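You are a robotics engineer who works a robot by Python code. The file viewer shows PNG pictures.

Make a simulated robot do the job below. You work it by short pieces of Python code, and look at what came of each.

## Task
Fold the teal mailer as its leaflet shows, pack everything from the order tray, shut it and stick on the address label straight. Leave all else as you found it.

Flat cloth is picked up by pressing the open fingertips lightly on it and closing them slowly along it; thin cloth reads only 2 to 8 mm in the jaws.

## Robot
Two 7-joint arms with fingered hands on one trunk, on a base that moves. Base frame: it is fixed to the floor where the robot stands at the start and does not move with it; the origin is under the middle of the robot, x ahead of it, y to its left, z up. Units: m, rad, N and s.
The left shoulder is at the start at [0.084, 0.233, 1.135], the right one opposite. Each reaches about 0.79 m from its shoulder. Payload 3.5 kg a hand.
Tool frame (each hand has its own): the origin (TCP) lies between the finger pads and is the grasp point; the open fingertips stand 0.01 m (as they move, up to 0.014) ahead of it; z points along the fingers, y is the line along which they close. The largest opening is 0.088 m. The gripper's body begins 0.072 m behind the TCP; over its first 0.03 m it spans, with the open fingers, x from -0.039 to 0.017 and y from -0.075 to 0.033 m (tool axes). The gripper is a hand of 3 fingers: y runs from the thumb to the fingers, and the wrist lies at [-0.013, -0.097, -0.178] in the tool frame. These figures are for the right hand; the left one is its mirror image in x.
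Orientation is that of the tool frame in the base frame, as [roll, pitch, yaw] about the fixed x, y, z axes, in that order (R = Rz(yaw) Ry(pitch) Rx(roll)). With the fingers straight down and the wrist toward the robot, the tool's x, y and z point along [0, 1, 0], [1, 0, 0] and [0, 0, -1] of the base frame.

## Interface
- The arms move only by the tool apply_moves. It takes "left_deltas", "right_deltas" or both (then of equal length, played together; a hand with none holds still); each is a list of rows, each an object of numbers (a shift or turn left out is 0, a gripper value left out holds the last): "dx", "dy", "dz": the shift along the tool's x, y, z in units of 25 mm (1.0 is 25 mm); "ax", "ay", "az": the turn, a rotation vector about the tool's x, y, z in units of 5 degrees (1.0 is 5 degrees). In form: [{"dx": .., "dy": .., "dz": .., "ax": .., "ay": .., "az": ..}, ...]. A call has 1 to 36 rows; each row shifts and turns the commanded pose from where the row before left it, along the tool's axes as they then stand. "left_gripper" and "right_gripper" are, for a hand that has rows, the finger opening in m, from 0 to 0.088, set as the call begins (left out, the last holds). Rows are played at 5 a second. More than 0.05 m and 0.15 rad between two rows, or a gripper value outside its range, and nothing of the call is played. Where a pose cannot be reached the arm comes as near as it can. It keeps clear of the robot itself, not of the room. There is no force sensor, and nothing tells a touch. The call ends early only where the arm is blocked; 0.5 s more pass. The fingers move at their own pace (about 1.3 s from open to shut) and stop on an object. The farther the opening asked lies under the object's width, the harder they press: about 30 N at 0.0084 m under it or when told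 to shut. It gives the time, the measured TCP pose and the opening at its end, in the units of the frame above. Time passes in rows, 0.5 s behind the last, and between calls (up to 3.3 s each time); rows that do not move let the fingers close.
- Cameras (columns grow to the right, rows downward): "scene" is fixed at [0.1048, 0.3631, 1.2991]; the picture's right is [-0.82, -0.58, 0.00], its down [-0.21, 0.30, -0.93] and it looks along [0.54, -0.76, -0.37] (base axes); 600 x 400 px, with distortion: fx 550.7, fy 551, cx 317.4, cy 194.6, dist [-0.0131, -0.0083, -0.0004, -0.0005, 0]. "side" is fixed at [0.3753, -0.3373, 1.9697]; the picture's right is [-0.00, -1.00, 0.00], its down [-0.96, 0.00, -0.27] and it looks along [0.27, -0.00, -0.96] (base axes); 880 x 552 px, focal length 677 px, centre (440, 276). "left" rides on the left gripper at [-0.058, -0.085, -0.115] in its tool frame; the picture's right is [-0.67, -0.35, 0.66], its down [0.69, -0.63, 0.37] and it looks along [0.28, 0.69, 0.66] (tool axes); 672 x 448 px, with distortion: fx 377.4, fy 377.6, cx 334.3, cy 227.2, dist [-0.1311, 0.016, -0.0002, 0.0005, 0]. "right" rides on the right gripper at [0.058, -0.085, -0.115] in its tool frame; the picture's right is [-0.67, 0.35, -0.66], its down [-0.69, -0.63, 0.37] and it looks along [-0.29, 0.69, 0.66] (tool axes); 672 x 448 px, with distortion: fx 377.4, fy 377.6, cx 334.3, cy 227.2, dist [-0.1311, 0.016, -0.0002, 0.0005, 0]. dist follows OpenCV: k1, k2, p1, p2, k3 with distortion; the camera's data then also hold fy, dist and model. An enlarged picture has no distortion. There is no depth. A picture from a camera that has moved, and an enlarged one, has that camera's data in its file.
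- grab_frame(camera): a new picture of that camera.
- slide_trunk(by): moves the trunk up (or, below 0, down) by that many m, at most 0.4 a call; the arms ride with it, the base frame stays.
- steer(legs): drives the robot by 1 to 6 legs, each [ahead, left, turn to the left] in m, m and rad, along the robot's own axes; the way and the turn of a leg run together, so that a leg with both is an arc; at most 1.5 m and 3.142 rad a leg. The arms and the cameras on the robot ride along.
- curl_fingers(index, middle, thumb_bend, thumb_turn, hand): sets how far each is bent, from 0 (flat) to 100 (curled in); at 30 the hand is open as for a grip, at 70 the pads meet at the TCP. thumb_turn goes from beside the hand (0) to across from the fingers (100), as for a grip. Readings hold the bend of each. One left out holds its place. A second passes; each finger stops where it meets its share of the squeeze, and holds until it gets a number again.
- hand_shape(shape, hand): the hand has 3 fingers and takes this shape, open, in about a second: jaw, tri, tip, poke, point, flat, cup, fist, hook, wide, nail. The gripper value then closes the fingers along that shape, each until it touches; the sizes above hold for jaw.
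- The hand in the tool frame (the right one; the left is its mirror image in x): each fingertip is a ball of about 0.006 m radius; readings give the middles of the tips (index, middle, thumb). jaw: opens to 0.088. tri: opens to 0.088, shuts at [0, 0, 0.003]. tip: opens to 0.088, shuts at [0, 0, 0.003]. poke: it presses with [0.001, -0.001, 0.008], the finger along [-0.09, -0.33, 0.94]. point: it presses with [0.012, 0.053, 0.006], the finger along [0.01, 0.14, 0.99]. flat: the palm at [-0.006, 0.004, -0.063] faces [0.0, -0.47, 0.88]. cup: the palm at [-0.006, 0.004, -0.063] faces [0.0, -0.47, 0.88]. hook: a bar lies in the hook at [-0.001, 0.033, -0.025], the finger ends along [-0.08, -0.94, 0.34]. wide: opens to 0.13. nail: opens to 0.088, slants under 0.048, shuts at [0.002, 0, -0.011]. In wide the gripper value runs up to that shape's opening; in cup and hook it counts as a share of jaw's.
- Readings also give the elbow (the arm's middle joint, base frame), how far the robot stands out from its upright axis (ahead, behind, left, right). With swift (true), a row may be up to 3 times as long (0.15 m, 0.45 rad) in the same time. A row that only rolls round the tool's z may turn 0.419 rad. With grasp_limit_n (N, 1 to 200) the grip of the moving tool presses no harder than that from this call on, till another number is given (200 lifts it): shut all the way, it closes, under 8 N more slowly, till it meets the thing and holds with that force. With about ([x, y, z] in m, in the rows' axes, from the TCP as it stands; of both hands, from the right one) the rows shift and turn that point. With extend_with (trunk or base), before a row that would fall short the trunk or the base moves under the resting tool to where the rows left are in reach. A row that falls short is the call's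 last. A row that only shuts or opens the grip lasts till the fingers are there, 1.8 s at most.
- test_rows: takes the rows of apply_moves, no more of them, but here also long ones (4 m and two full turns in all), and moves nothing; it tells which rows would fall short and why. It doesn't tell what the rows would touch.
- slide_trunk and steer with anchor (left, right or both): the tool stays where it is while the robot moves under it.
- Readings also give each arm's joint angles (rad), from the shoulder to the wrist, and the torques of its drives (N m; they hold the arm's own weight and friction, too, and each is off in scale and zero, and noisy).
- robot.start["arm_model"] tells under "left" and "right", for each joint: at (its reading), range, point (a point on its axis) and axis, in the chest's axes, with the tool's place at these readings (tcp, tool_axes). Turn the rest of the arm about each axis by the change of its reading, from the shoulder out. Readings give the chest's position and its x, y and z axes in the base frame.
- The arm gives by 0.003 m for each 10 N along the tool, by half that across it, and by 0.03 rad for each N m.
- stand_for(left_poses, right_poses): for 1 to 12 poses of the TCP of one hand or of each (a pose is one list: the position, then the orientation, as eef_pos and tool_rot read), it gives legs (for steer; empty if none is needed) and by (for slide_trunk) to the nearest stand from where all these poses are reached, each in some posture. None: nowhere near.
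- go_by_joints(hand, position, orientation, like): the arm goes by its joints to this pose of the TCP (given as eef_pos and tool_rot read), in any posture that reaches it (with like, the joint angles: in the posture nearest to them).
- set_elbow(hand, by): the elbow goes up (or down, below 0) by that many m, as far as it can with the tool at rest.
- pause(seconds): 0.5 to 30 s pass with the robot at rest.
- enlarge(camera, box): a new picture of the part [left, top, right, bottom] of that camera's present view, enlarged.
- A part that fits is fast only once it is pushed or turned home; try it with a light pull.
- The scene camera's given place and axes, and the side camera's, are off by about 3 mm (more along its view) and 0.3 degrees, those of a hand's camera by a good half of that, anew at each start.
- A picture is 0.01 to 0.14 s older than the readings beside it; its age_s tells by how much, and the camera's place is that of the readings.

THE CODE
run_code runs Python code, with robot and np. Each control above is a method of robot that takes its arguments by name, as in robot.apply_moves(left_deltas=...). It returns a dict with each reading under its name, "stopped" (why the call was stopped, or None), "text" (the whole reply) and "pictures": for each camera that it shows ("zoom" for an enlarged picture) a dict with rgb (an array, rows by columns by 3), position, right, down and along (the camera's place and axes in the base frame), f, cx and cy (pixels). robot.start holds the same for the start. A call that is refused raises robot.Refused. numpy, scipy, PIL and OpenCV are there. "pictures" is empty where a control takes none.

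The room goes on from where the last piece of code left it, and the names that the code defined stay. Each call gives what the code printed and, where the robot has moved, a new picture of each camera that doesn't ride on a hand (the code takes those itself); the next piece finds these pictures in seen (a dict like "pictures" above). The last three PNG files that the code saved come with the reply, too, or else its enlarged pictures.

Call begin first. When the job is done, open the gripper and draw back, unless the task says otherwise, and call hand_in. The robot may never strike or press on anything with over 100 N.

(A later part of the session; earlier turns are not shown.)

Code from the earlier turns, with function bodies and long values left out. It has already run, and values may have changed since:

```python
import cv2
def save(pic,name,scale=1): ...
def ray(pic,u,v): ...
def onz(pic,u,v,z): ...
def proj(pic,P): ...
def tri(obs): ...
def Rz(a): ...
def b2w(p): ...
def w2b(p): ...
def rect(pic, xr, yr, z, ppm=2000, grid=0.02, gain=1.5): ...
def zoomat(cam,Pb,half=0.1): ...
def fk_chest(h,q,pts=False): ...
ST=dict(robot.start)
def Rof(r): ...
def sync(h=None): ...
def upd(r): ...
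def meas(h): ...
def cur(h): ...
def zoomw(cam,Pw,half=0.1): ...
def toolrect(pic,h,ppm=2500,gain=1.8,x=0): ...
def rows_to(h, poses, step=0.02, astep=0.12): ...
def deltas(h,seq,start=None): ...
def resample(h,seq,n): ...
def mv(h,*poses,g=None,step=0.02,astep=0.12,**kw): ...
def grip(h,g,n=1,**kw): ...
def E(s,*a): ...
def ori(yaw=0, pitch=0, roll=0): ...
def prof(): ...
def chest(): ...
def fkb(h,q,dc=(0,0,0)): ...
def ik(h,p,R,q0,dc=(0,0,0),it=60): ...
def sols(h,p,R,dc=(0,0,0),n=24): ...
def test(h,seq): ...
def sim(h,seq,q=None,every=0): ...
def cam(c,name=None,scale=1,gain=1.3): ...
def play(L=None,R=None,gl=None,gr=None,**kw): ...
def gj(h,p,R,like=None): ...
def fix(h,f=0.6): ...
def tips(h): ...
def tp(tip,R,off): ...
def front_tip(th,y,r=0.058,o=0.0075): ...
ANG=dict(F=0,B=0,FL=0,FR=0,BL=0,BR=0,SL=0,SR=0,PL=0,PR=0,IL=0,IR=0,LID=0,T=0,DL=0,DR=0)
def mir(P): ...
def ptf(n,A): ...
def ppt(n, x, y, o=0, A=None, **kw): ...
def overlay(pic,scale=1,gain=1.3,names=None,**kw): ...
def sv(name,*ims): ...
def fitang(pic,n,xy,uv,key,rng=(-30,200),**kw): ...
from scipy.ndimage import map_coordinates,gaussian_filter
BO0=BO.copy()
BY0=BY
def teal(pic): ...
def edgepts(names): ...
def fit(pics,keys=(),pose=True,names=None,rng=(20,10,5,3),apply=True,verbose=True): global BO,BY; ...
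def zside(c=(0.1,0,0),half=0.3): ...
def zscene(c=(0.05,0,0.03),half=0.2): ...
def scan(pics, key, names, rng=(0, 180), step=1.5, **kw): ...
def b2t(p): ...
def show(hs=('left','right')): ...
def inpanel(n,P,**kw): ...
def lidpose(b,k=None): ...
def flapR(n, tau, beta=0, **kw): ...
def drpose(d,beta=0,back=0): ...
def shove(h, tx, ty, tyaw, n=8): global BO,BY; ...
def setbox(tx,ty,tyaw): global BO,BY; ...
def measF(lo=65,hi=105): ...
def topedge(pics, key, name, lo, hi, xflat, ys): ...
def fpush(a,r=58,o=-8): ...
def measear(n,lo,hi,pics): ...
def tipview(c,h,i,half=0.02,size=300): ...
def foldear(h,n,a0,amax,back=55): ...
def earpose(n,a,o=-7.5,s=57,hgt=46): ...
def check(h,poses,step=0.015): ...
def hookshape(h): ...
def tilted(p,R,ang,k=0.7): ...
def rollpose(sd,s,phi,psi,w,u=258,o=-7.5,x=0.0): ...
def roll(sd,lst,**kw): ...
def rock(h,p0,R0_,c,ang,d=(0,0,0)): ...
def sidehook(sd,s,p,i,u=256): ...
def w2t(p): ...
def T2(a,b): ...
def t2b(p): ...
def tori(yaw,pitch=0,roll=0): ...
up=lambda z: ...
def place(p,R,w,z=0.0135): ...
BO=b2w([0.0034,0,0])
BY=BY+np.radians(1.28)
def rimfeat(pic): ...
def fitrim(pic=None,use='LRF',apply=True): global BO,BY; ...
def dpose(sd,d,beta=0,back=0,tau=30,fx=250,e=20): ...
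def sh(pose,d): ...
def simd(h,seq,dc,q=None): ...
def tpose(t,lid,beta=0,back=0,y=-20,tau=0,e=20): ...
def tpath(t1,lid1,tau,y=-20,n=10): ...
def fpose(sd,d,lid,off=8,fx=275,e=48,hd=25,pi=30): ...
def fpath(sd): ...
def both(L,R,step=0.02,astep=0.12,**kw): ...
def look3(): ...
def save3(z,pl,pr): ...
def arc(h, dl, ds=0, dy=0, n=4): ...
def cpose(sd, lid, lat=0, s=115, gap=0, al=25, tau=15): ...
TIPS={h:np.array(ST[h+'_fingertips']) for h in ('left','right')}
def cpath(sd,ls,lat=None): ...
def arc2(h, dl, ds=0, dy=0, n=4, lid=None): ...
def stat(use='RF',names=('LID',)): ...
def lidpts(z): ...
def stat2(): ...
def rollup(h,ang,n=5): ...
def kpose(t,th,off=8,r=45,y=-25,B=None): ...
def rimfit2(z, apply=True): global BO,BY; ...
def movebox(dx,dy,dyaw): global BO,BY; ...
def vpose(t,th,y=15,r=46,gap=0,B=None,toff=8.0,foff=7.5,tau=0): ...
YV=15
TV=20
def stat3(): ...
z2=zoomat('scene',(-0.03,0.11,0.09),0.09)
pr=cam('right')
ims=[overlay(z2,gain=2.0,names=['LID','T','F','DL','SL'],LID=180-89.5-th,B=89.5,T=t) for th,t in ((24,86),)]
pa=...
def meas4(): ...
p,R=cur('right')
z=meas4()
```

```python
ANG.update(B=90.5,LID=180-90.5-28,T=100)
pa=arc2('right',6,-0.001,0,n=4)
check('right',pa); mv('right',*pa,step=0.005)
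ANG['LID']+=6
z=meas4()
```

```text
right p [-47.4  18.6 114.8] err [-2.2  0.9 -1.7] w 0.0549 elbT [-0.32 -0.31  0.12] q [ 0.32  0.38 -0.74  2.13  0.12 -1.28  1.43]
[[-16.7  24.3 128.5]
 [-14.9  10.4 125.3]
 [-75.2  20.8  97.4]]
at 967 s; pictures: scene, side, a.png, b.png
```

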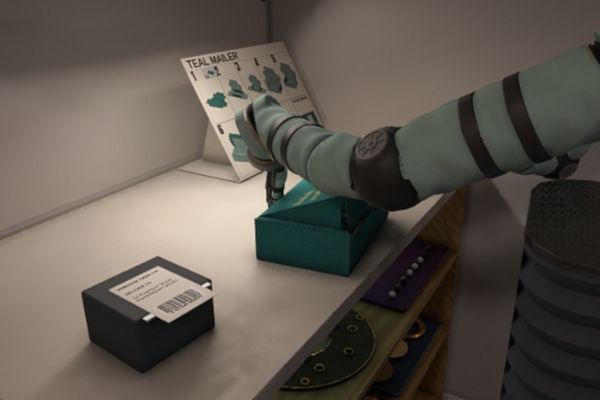

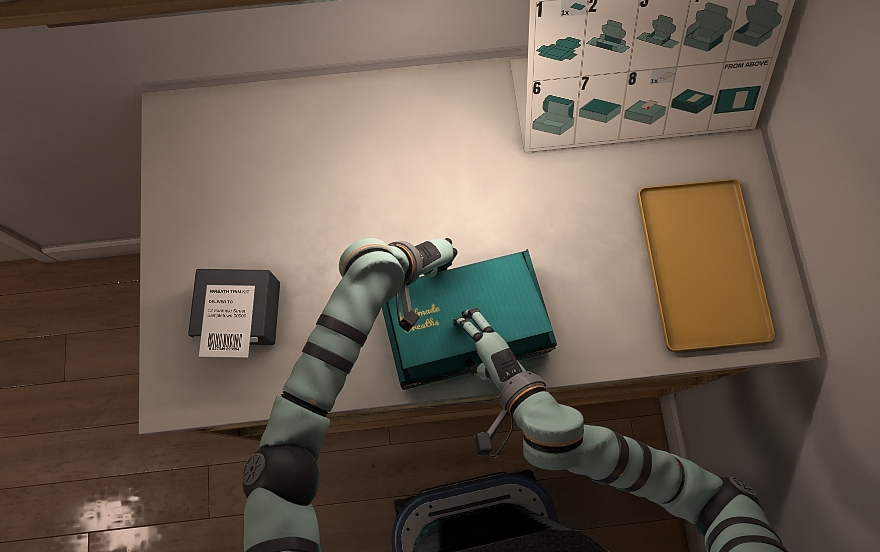

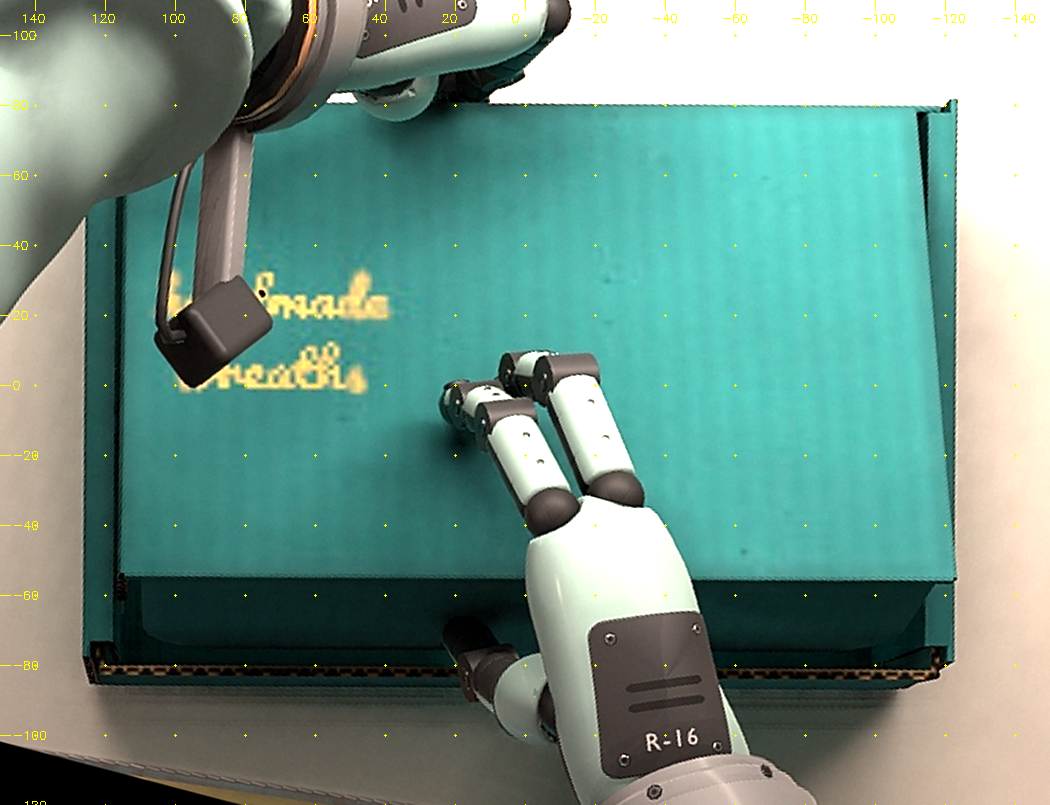

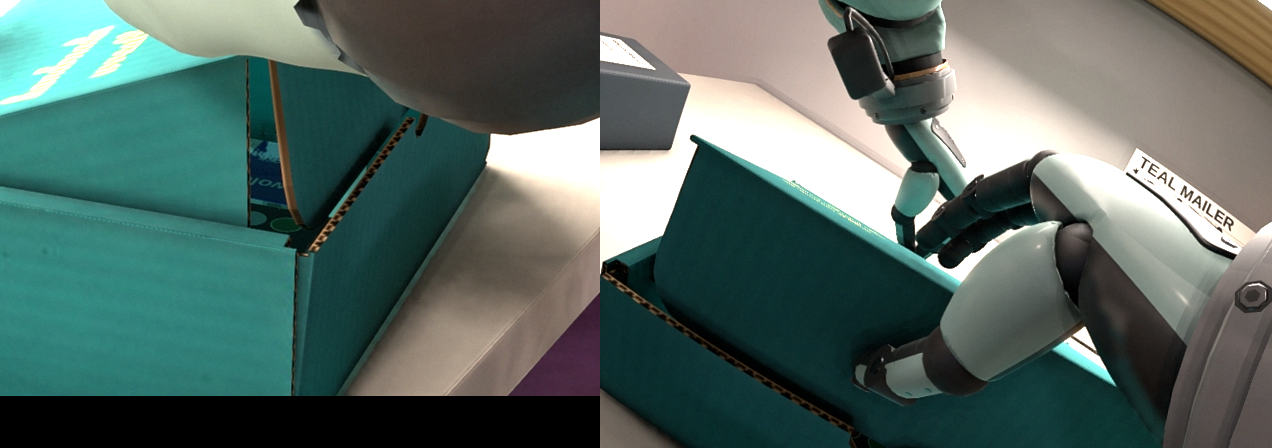

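```python
ANG['LID']=180-90.5-23.5
p,R=cur('right'); f=p+R@TIPS['right'][1]
def about(pose,pt,Q,d=(0,0,0)): return (pt+Q@(pose[0]-pt)+np.array(d),Q@pose[1])
pa=[about((p,R),f,E('y',1.5*k),(-0.005*k,0,-0.0095*k)) for k in (0.33,0.66,1)]
for q in pa: print(((TIPS['right']@q[1].T+q[0])*1000).round(0).tolist())
check('right',pa); mv('right',*pa,step=0.005)
z=meas4()
```

```text
[[-16.0, 23.0, 127.0], [-14.0, 9.0, 124.0], [-75.0, 19.0, 96.0]]
[[-18.0, 23.0, 124.0], [-16.0, 9.0, 121.0], [-77.0, 19.0, 93.0]]
[[-20.0, 23.0, 121.0], [-18.0, 9.0, 118.0], [-79.0, 19.0, 90.0]]
right p [-50.9  18.5 106.7] err [-0.5  0.8 -1.2] w 0.0546 elbT [-0.32 -0.3   0.12] q [ 0.31  0.37 -0.75  2.13  0.12 -1.29  1.43]
[[-20.   24.1 119.8]
 [-18.2  10.2 116.7]
 [-79.   20.7  89.8]]
at 969 s; pictures: scene, side, a.png, b.png
```

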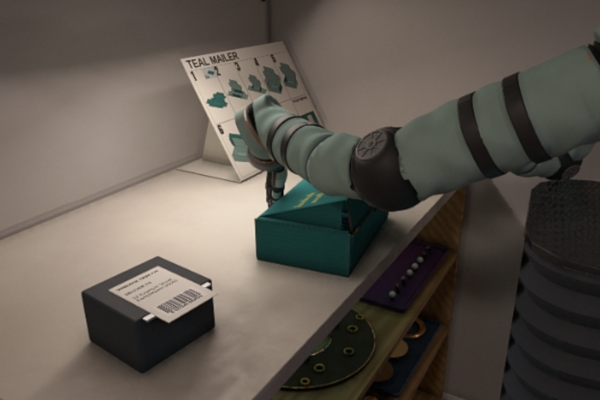

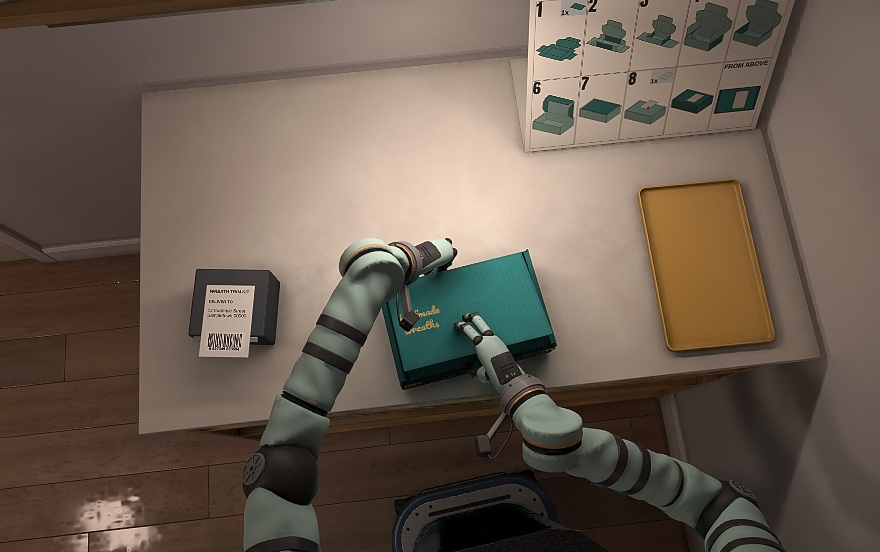

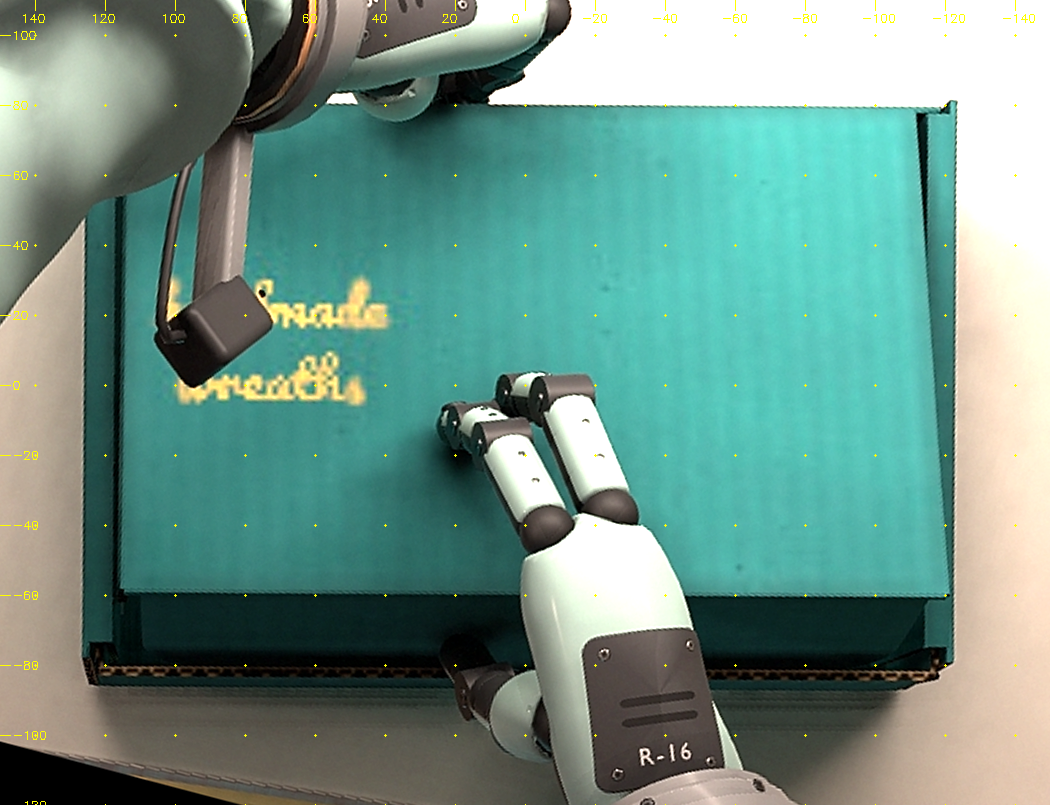

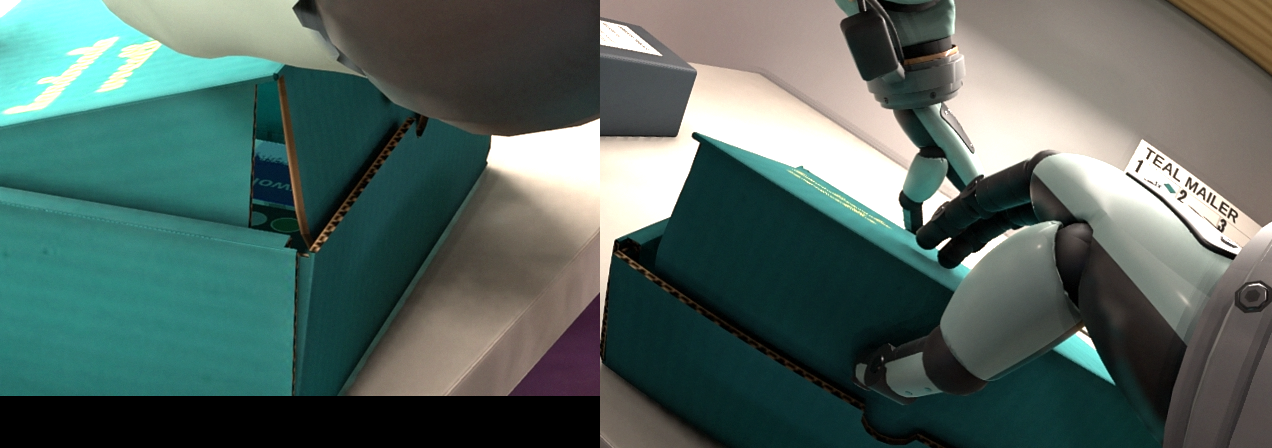

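```python
p,R=cur('right'); f=p+R@TIPS['right'][1]
pa=[about((p,R),f,E('y',a),(dx,0,dz)) for a,dx,dz in ((3,-0.001,-0.005),(10,-0.003,-0.011),(20,-0.005,-0.018))]
for q in pa: print(((TIPS['right']@q[1].T+q[0])*1000).round(0).tolist())
check('right',pa); mv('right',*pa,step=0.004,astep=0.05)
z=meas4()
```

```text
[[-20.0, 23.0, 116.0], [-19.0, 9.0, 113.0], [-82.0, 19.0, 89.0]]
[[-22.0, 23.0, 110.0], [-21.0, 9.0, 107.0], [-86.0, 19.0, 90.0]]
[[-23.0, 23.0, 104.0], [-23.0, 9.0, 100.0], [-90.0, 19.0, 95.0]]
right p [-56.9  19.   99.9] err [-0.   1.3 -1.8] w 0.0545 elbT [-0.29 -0.27  0.12] q [ 0.39  0.27 -0.6   2.08  0.62 -1.7   1.44]
[[-23.4  24.6 101.8]
 [-24.7  10.9  97.4]
 [-89.5  21.1  93.1]]
at 971 s; pictures: scene, side, a.png, b.png
```

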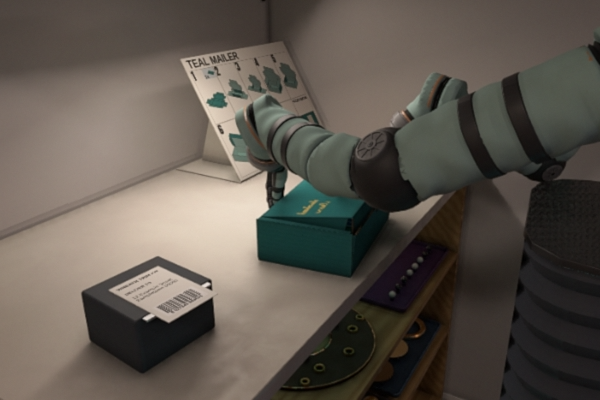

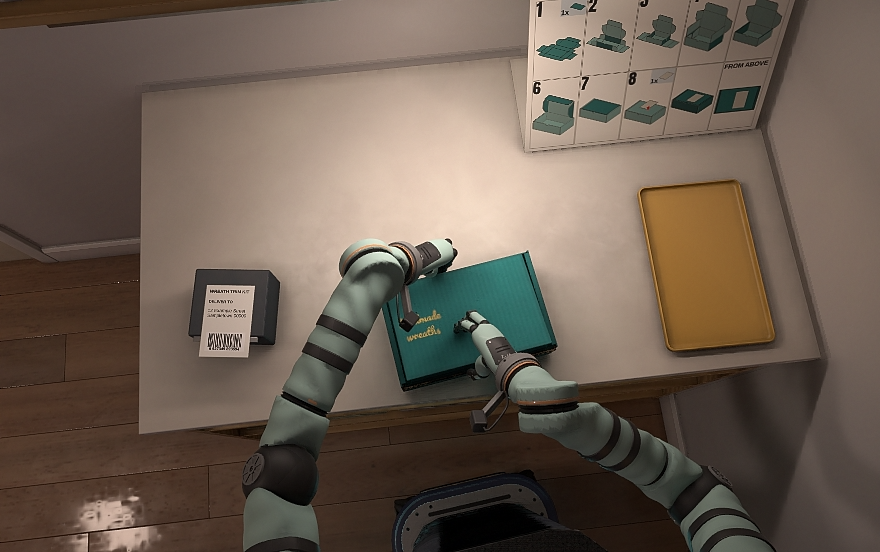

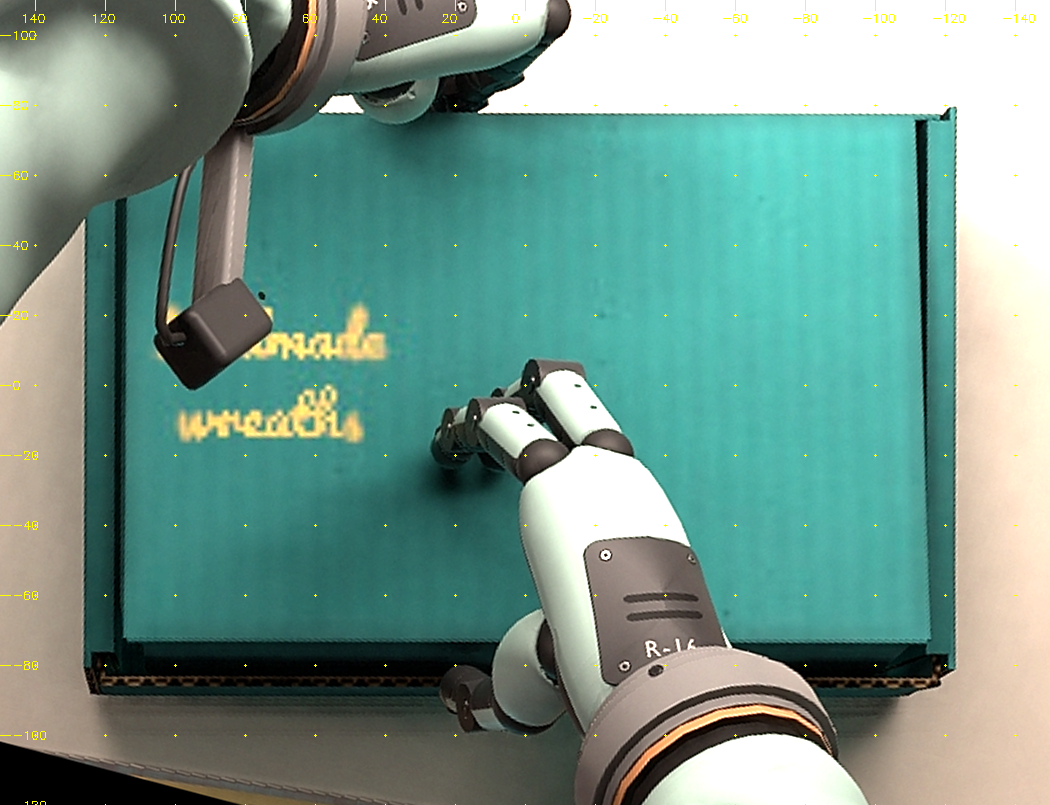

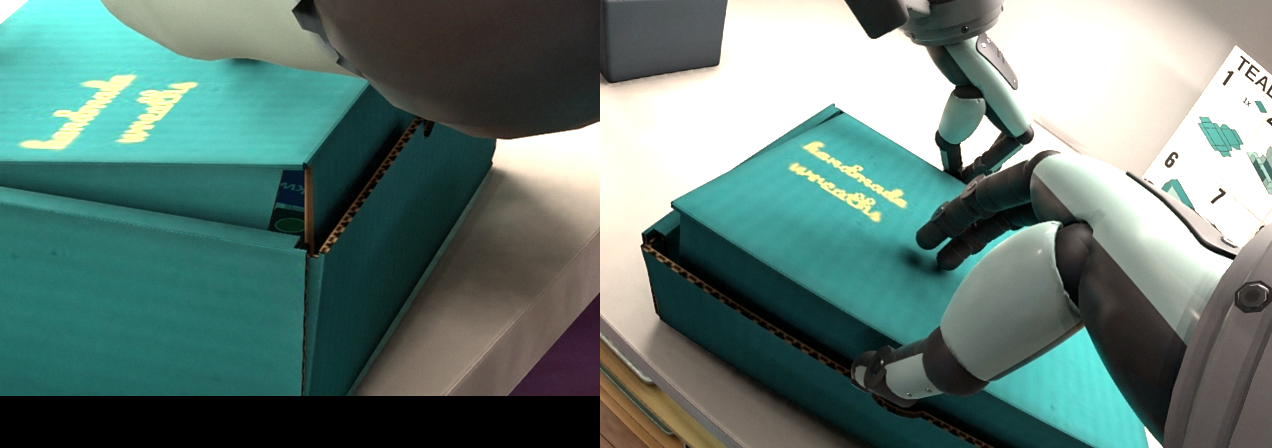

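```python
p,R=cur('right'); f=p+R@TIPS['right'][1]
pa=[about((p,R),f,E('y',a),(dx,0,dz)) for a,dx,dz in ((6,0,-0.006),(11,0,-0.011),(12,0,-0.015))]
for q in pa: print(((TIPS['right']@q[1].T+q[0])*1000).round(0).tolist())
check('right',pa); mv('right',*pa,step=0.003,astep=0.05)
z=meas4()
```

```text
[[-23.0, 23.0, 98.0], [-23.0, 9.0, 94.0], [-90.0, 19.0, 96.0]]
[[-23.0, 23.0, 93.0], [-23.0, 9.0, 89.0], [-90.0, 19.0, 97.0]]
[[-23.0, 23.0, 89.0], [-23.0, 9.0, 85.0], [-90.0, 19.0, 94.0]]
right p [-57.2  17.8  93.2] err [-1.5  0.  -0.6] w 0.0549 elbT [-0.28 -0.25  0.13] q [ 0.46  0.2  -0.5   1.98  0.87 -1.93  1.5 ]
[[-24.   23.   88. ]
 [-25.4   9.7  84.3]
 [-90.5  20.1  93.4]]
at 973 s; pictures: scene, side, a.png, b.png
```

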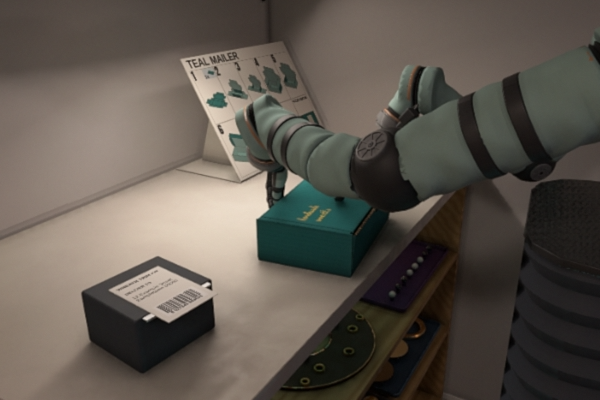

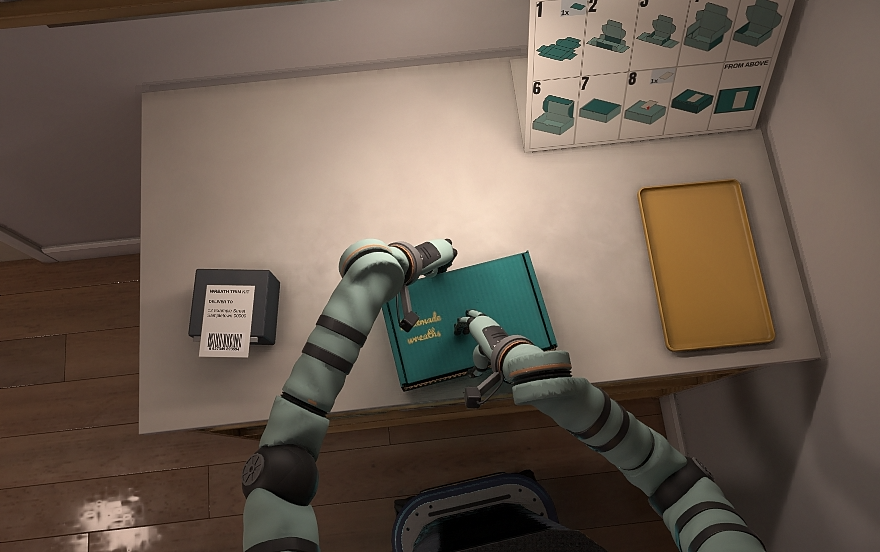

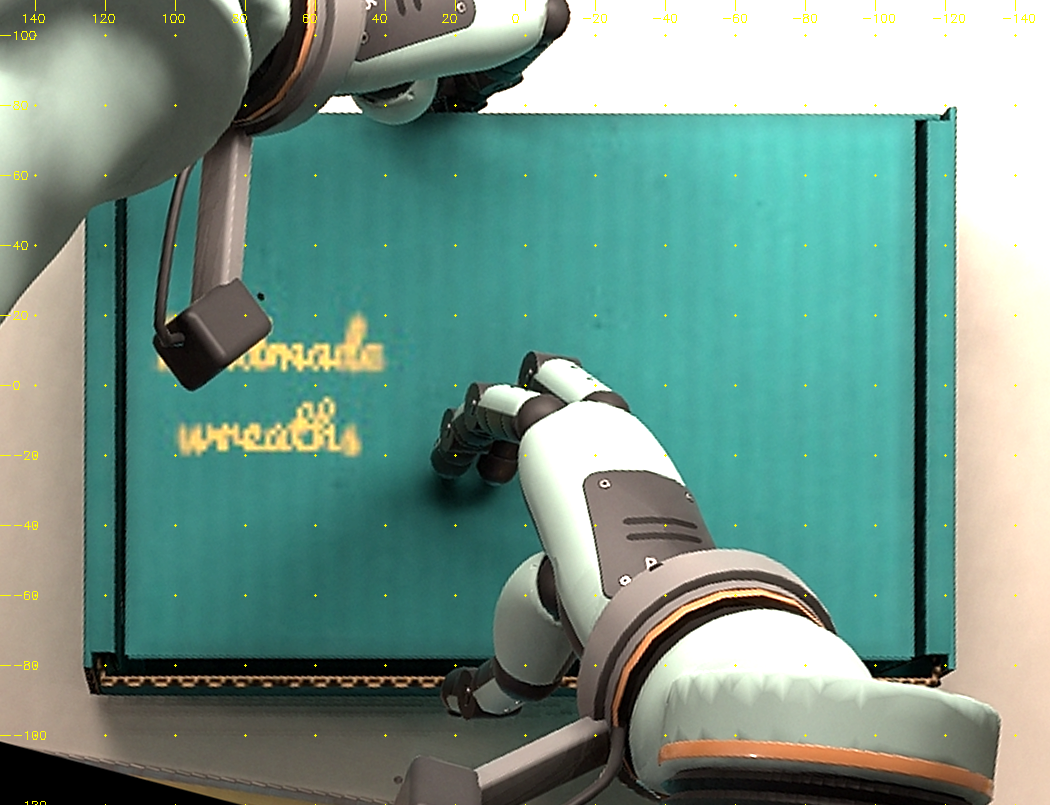

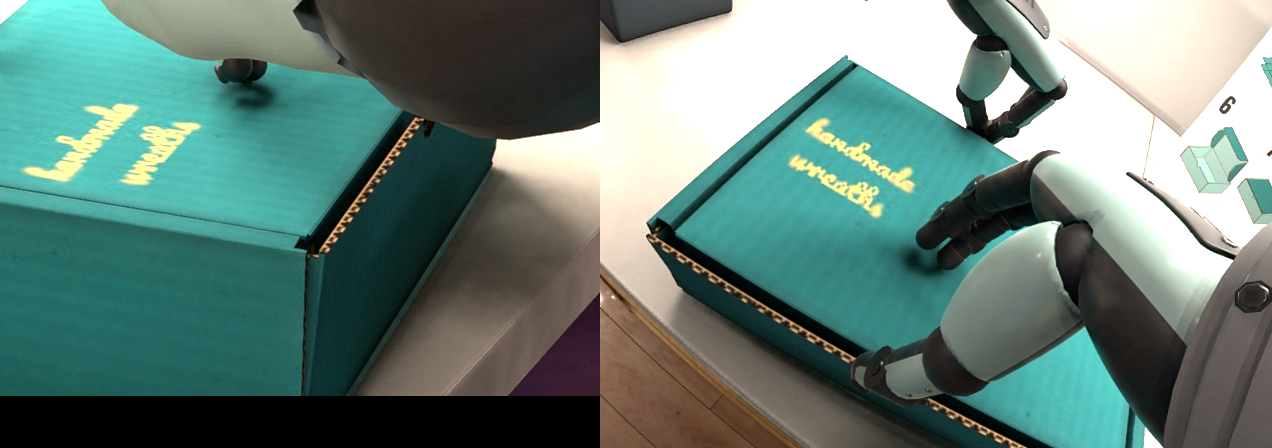

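```python
p,R=cur('right')
mv('right',(p+[0,0,0.012],R),step=0.003)
mv('right',(p+[0,-0.01,0.05],R))
p,R=cur('left'); mv('left',(p+[0.008,0,0.0],R),(p+[0.008,0.01,0.07],R),step=0.012)
both([((0.04,0.22,0.20),ori(-50,15))],[((-0.04,-0.21,0.17),ori(40,15))])
upd(robot.pause(seconds=3))
show()
z=zside((0.0,0,0.08),0.14)
sv('a.png',rect(z,(-0.12,0.11),(-0.15,0.15),0.0765,ppm=3500,gain=1.8))
z2=zoomat('scene',(-0.03,0.05,0.06),0.11); pr=cam('right')
sv('b.png',np.clip(z2['rgb']*2.0,0,255).astype(np.uint8),np.clip(pr['rgb']*1.6,0,255).astype(np.uint8))
```

```text
left p [ 40.8 219.5 200.5] err [ 0.8 -0.5  0.5] w 0.0 elbT [-0.32  0.47  0.26] q [ 0.69  0.9  -0.42  1.83  1.59 -1.22  0.21]
right p [ -41.7 -207.7  169. ] err [-1.7  2.3 -1. ] w 0.0552 elbT [-0.31 -0.41  0.17] q [ 0.29  0.7   0.06  2.03  1.58 -1.56  0.17]
at 982 s; pictures: scene, side, a.png, b.png
```

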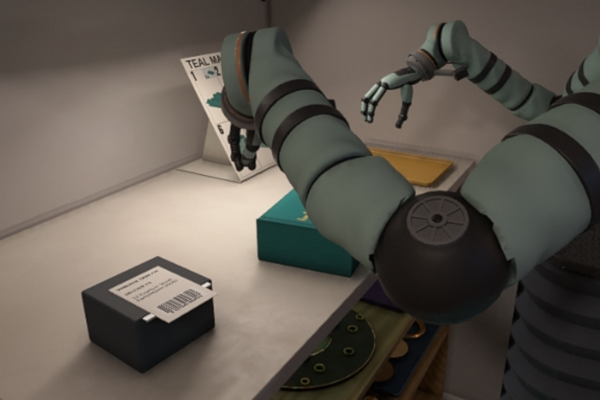

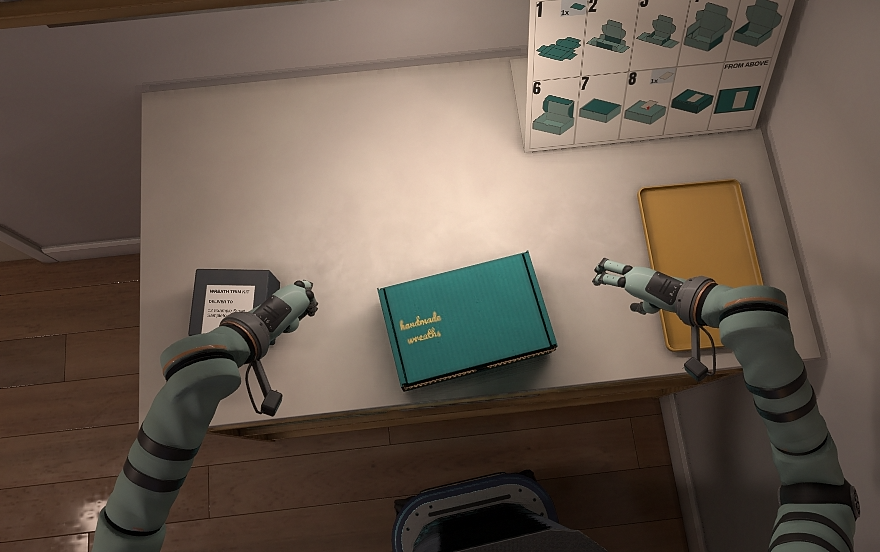

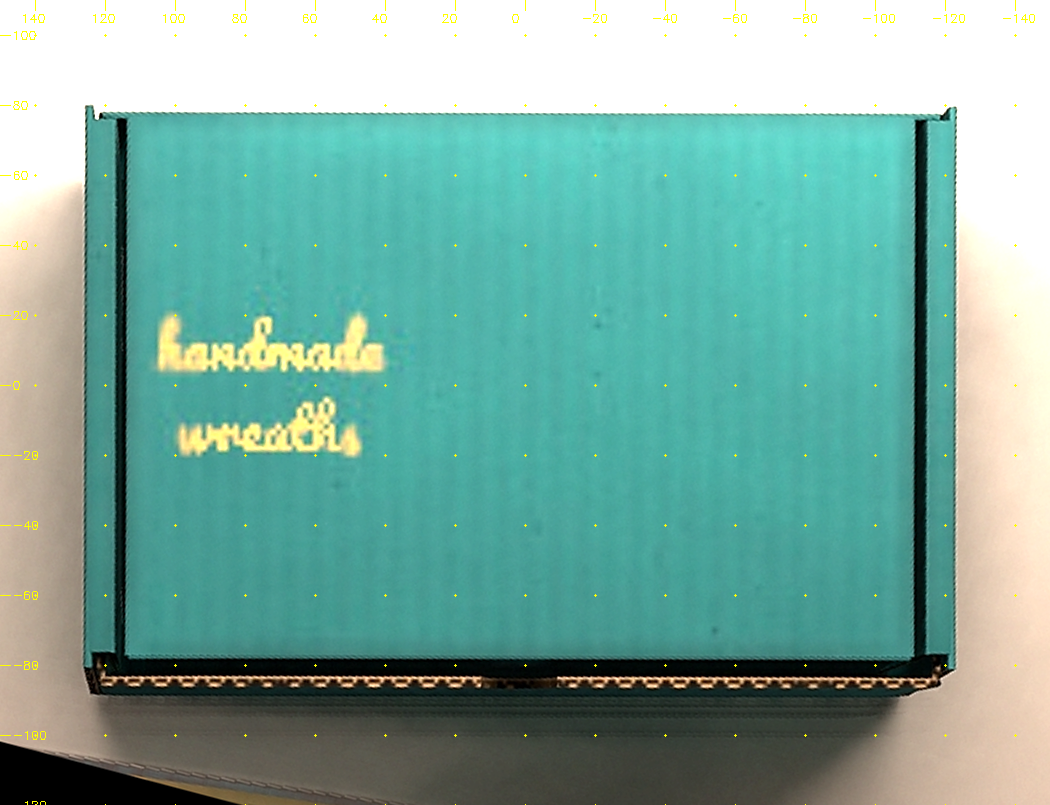

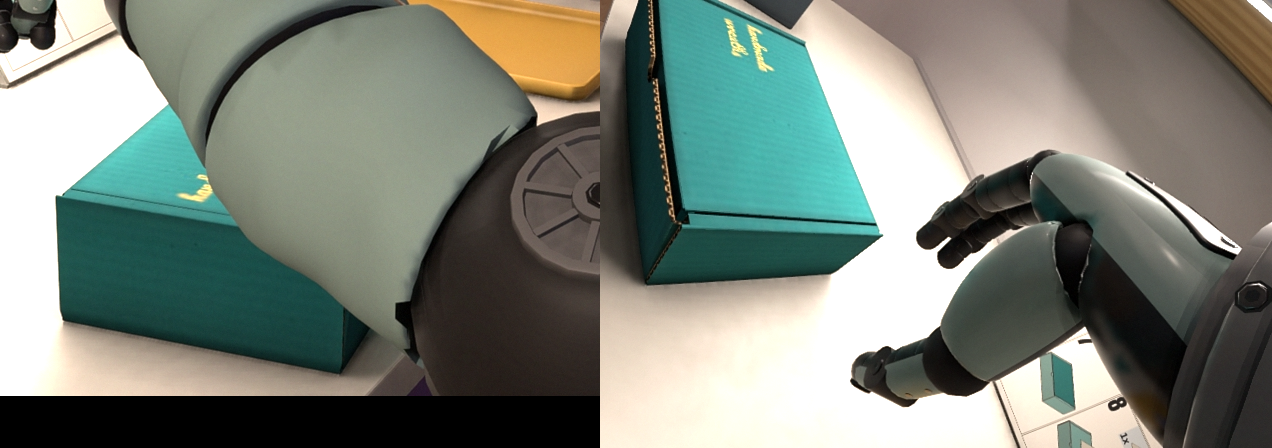

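```python
z=robot.enlarge(camera='side',box=[690,55,790,125])['pictures']['zoom']
sv('a.png',np.clip(z['rgb']*1.8,0,255).astype(np.uint8)); ZL=z
mv('left',((-0.06,0.20,0.22),ori(-50,15)))
z1=zoomw('scene',BO0+Rz(BY0)@np.array([0.05,0.39,0.05]),0.085)
sv('b.png',np.clip(z1['rgb']*1.5,0,255).astype(np.uint8))
z=robot.enlarge(camera='side',box=[600,60,700,140])['pictures']['zoom']
sv('c.png',np.clip(z['rgb']*1.6,0,255).astype(np.uint8))
```

```text
at 984 s; pictures: scene, side, a.png, b.png, c.png
```

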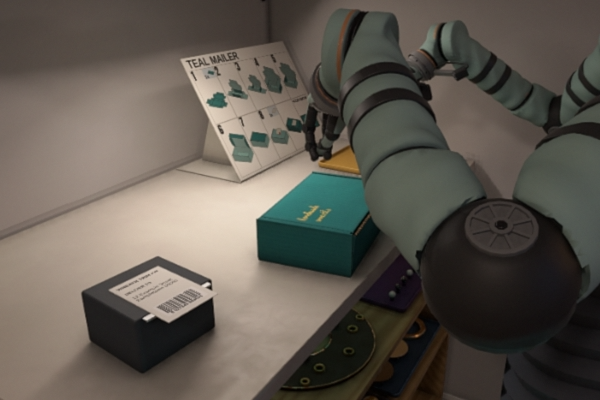

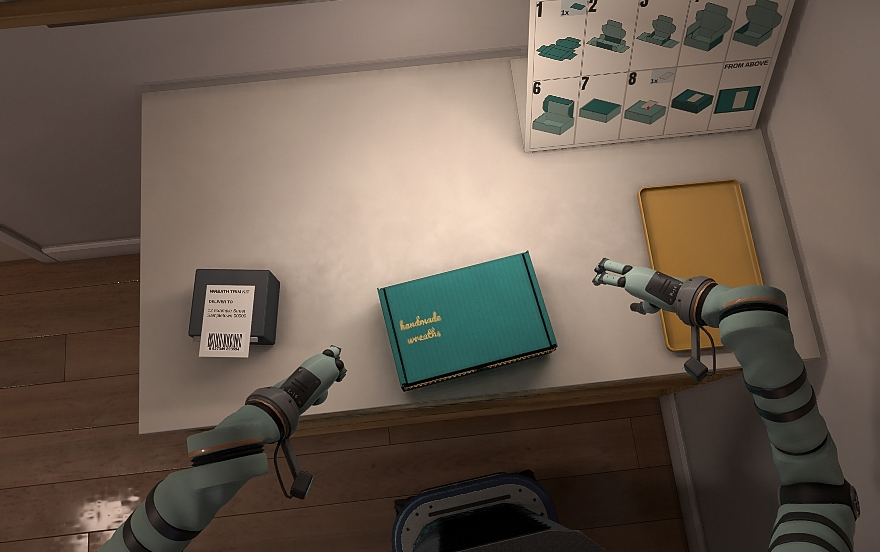

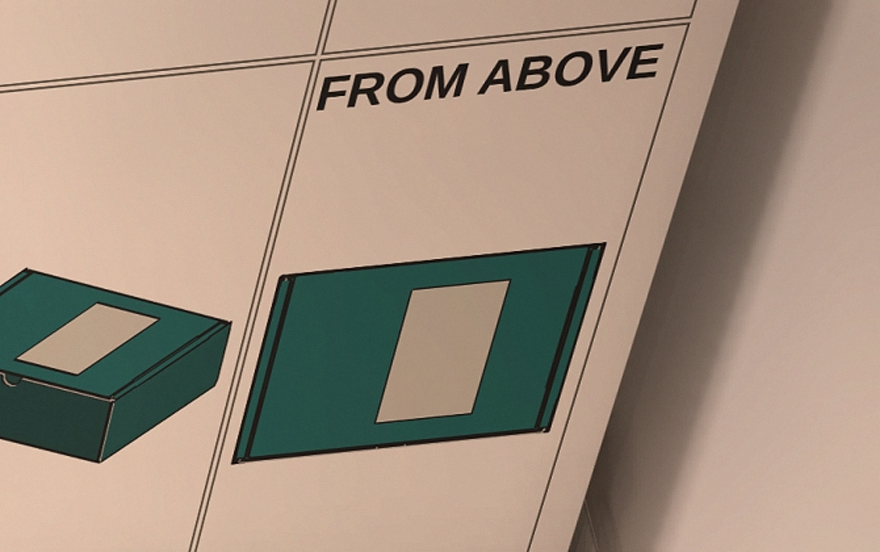

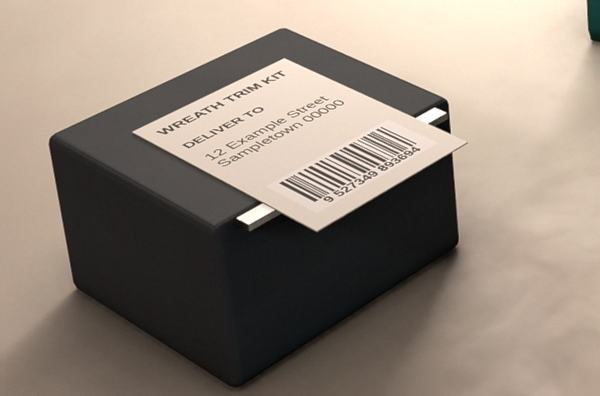

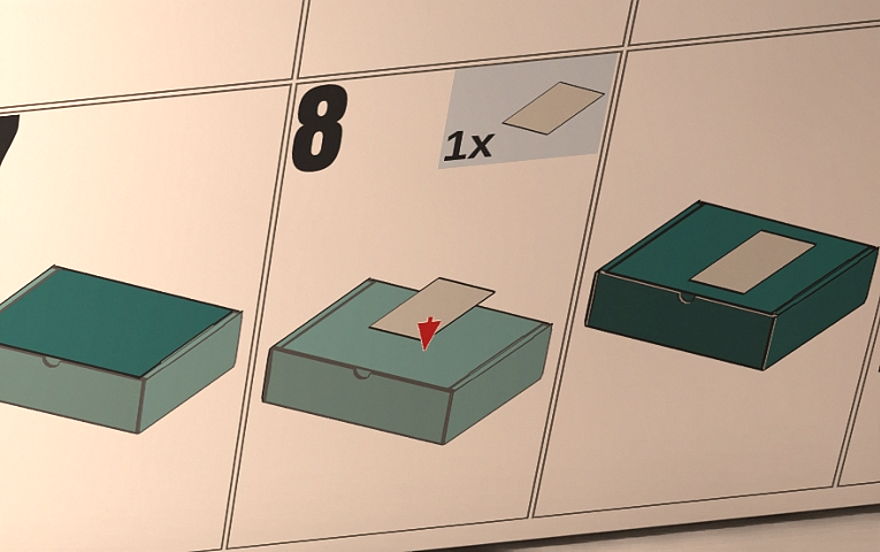

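```python
src=np.float32([[281,275],[606,242],[550,431],[232,464]]); dst=np.float32([[80.5,124.8],[80.5,-124.8],[-80.5,-124.8],[-80.5,124.8]])
Hm=cv2.getPerspectiveTransform(src,dst)
lab=cv2.perspectiveTransform(np.float32([[[412,290],[511,279],[472,413],[375,424],[391,445]]]),Hm)[0]; print(lab.round(1),lab[:4].mean(0))
S_=np.float32([[100,100],[100+249.6*3,100],[100+249.6*3,100+161*3],[100,100+161*3]])
sv('a.png',cv2.warpPerspective(np.clip(ZL['rgb']*2.2,0,255).astype(np.uint8),cv2.getPerspectiveTransform(src,S_),(950,690),flags=cv2.INTER_CUBIC))
PW=BO0+Rz(BY0)@np.array([0.05,0.39,0.06])
zs=zoomw('side',PW,0.09); zc=zoomw('scene',PW,0.075)
sv('b.png',np.clip(zs['rgb']*1.4,0,255).astype(np.uint8)); sv('c.png',np.clip(zc['rgb']*1.4,0,255).astype(np.uint8))
```

```text
[[ 56.2  18.3]
 [ 57.  -57.8]
 [-57.1 -57.3]
 [-58.   18.4]
 [-78.3   0.8]] [ -0.5086 -19.6292]
at 984 s; pictures: a.png, b.png, c.png
```

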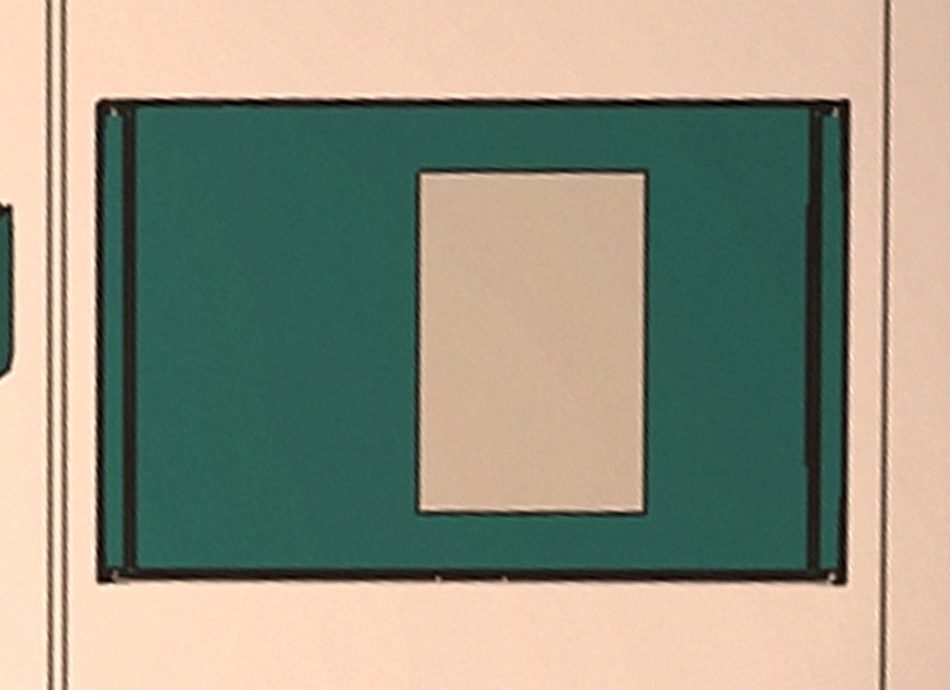

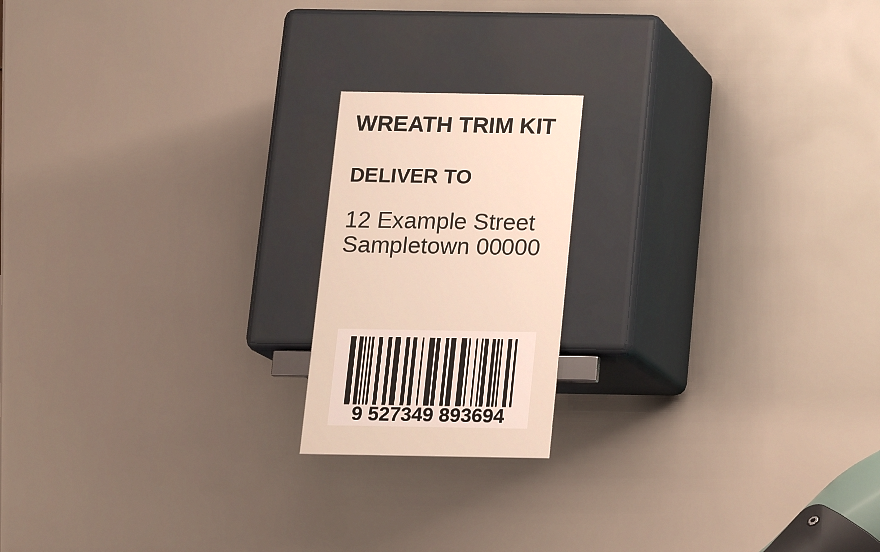

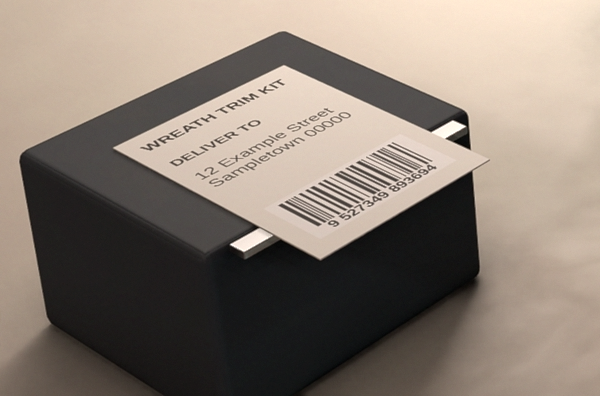

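```python
C=[]
for a,b in (((341,91),(113,147)),((584,96),(286,66)),((550,458),(489,160)),((300,454),(320,259))):
    P,e=tri([(zs,*a),(zc,*b)]); C.append(P); print((w2b(P)*1000).round(1),e)
for a,b in (((272,376),(243,253)),((599,382),(468,128))):
    P,e=tri([(zs,*a),(zc,*b)]); print('bar',(w2b(P)*1000).round(1),e)
C=np.array(C); zl_=C[:,2].mean()
Cs=np.array([w2b(onz(zs,*a,zl_)) for a in ((341,91),(584,96),(550,458),(300,454))]); print((Cs*1000).round(1)); print([np.linalg.norm(Cs[i]-Cs[(i+1)%4]).round(4) for i in range(4)])
ax=(Cs[0]+Cs[1]-Cs[2]-Cs[3]); print('yaw',np.degrees(np.arctan2(ax[1],ax[0])))
def edgeline(pic,z,kind,pos,rng,sign,chan=1,w=0.004,thr=None):
    # subpixel edge along x (kind='x': edge runs along x at y~pos) or along y; returns offset at middle and slope in deg
    G=np.asarray(pic['rgb']).astype(float)[...,chan]; pts=[]
    s=np.arange(-w,w,0.0001)
    for t in np.linspace(rng[0],rng[1],25):
        P=np.c_[np.full(len(s),t),pos+s,np.full(len(s),z)] if kind=='x' else np.c_[pos+s,np.full(len(s),t),np.full(len(s),z)]
        uv=proj(pic,P@Rz(BY).T+BO); g=map_coordinates(G,uv[:,::-1].T,order=1); d=np.gradient(np.convolve(g,np.ones(5)/5,'same'))*sign; d[:4]=0; d[-4:]=0
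        k=d.argmax(); ww=np.clip(d-0.5*d[k],0,None)*(np.abs(np.arange(len(d))-k)<8); pts.append((t,pos+(ww*s).sum()/(ww.sum()+1e-9)))
    pts=np.array(pts); keep=np.ones(len(pts),bool)
    for _ in range(3):
        c=np.polyfit(pts[keep,0],pts[keep,1],1); r=np.abs(np.polyval(c,pts[:,0])-pts[:,1]); keep=r<max(0.0002,2.5*np.median(r))
    return round(np.polyval(c,np.mean(rng))*1000,2),round(np.degrees(np.arctan(c[0]))*(1 if kind=='x' else -1),2)
def lidfit(apply=True,z=None):
    z=z or zside((0,0,0.077),0.12)
    L=edgeline(z,0.077,'x',0.1125,(-0.07,0.07),-1,w=0.003); R=edgeline(z,0.077,'x',-0.1115,(-0.07,0.07),1,w=0.003)
    F=edgeline(z,0.077,'y',-0.0778,(-0.1,0.1),1); B=edgeline(z,0.077,'y',0.0775,(-0.1,0.1),1,chan=0)
    print('L',L,'R',R,'F',F,'B',B)
    if apply: movebox((F[0]+B[0])/2,(L[0]+R[0])/2,np.median([L[1],R[1],F[1],B[1]]))
    return z
z=lidfit(); z=lidfit(); sv('a.png',rect(z,(-0.11,0.11),(-0.14,0.14),0.077,ppm=3000,gain=1.8))
```

```text
[154.4 385.   77.1] [0.0017, 0.0017]
[133.3 311.8  76.4] [0.0012, 0.0012]
[ 24.4 342.6  75.7] [0.0015, 0.0015]
[ 44.9 415.8  76.2] [0.0016, 0.0016]
bar [ 71.3 420.7  75.1] [0.0019, 0.0019]
bar [ 44.  324.3  74.4] [0.0016, 0.0016]
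[[153.  384.2  76.3]
 [132.2 311.2  76.3]
 [ 22.9 341.8  76.3]
 [ 43.4 414.9  76.3]]
[np.float64(0.076), np.float64(0.1135), np.float64(0.0759), np.float64(0.1139)]
yaw -15.65515141450379
L (np.float64(114.03), np.float64(-0.19)) R (np.float64(-111.05), np.float64(-0.19)) F (np.float64(-78.3), np.float64(-0.13)) B (np.float64(77.76), np.float64(-0.11))
table [13.6 14.8  0. ] yaw 8.2
L (np.float64(112.56), np.float64(-0.01)) R (np.float64(-112.53), np.float64(0.01)) F (np.float64(-78.03), np.float64(0.05)) B (np.float64(78.03), np.float64(0.05))
table [13.6 14.8  0. ] yaw 8.2
at 984 s; pictures: a.png
```

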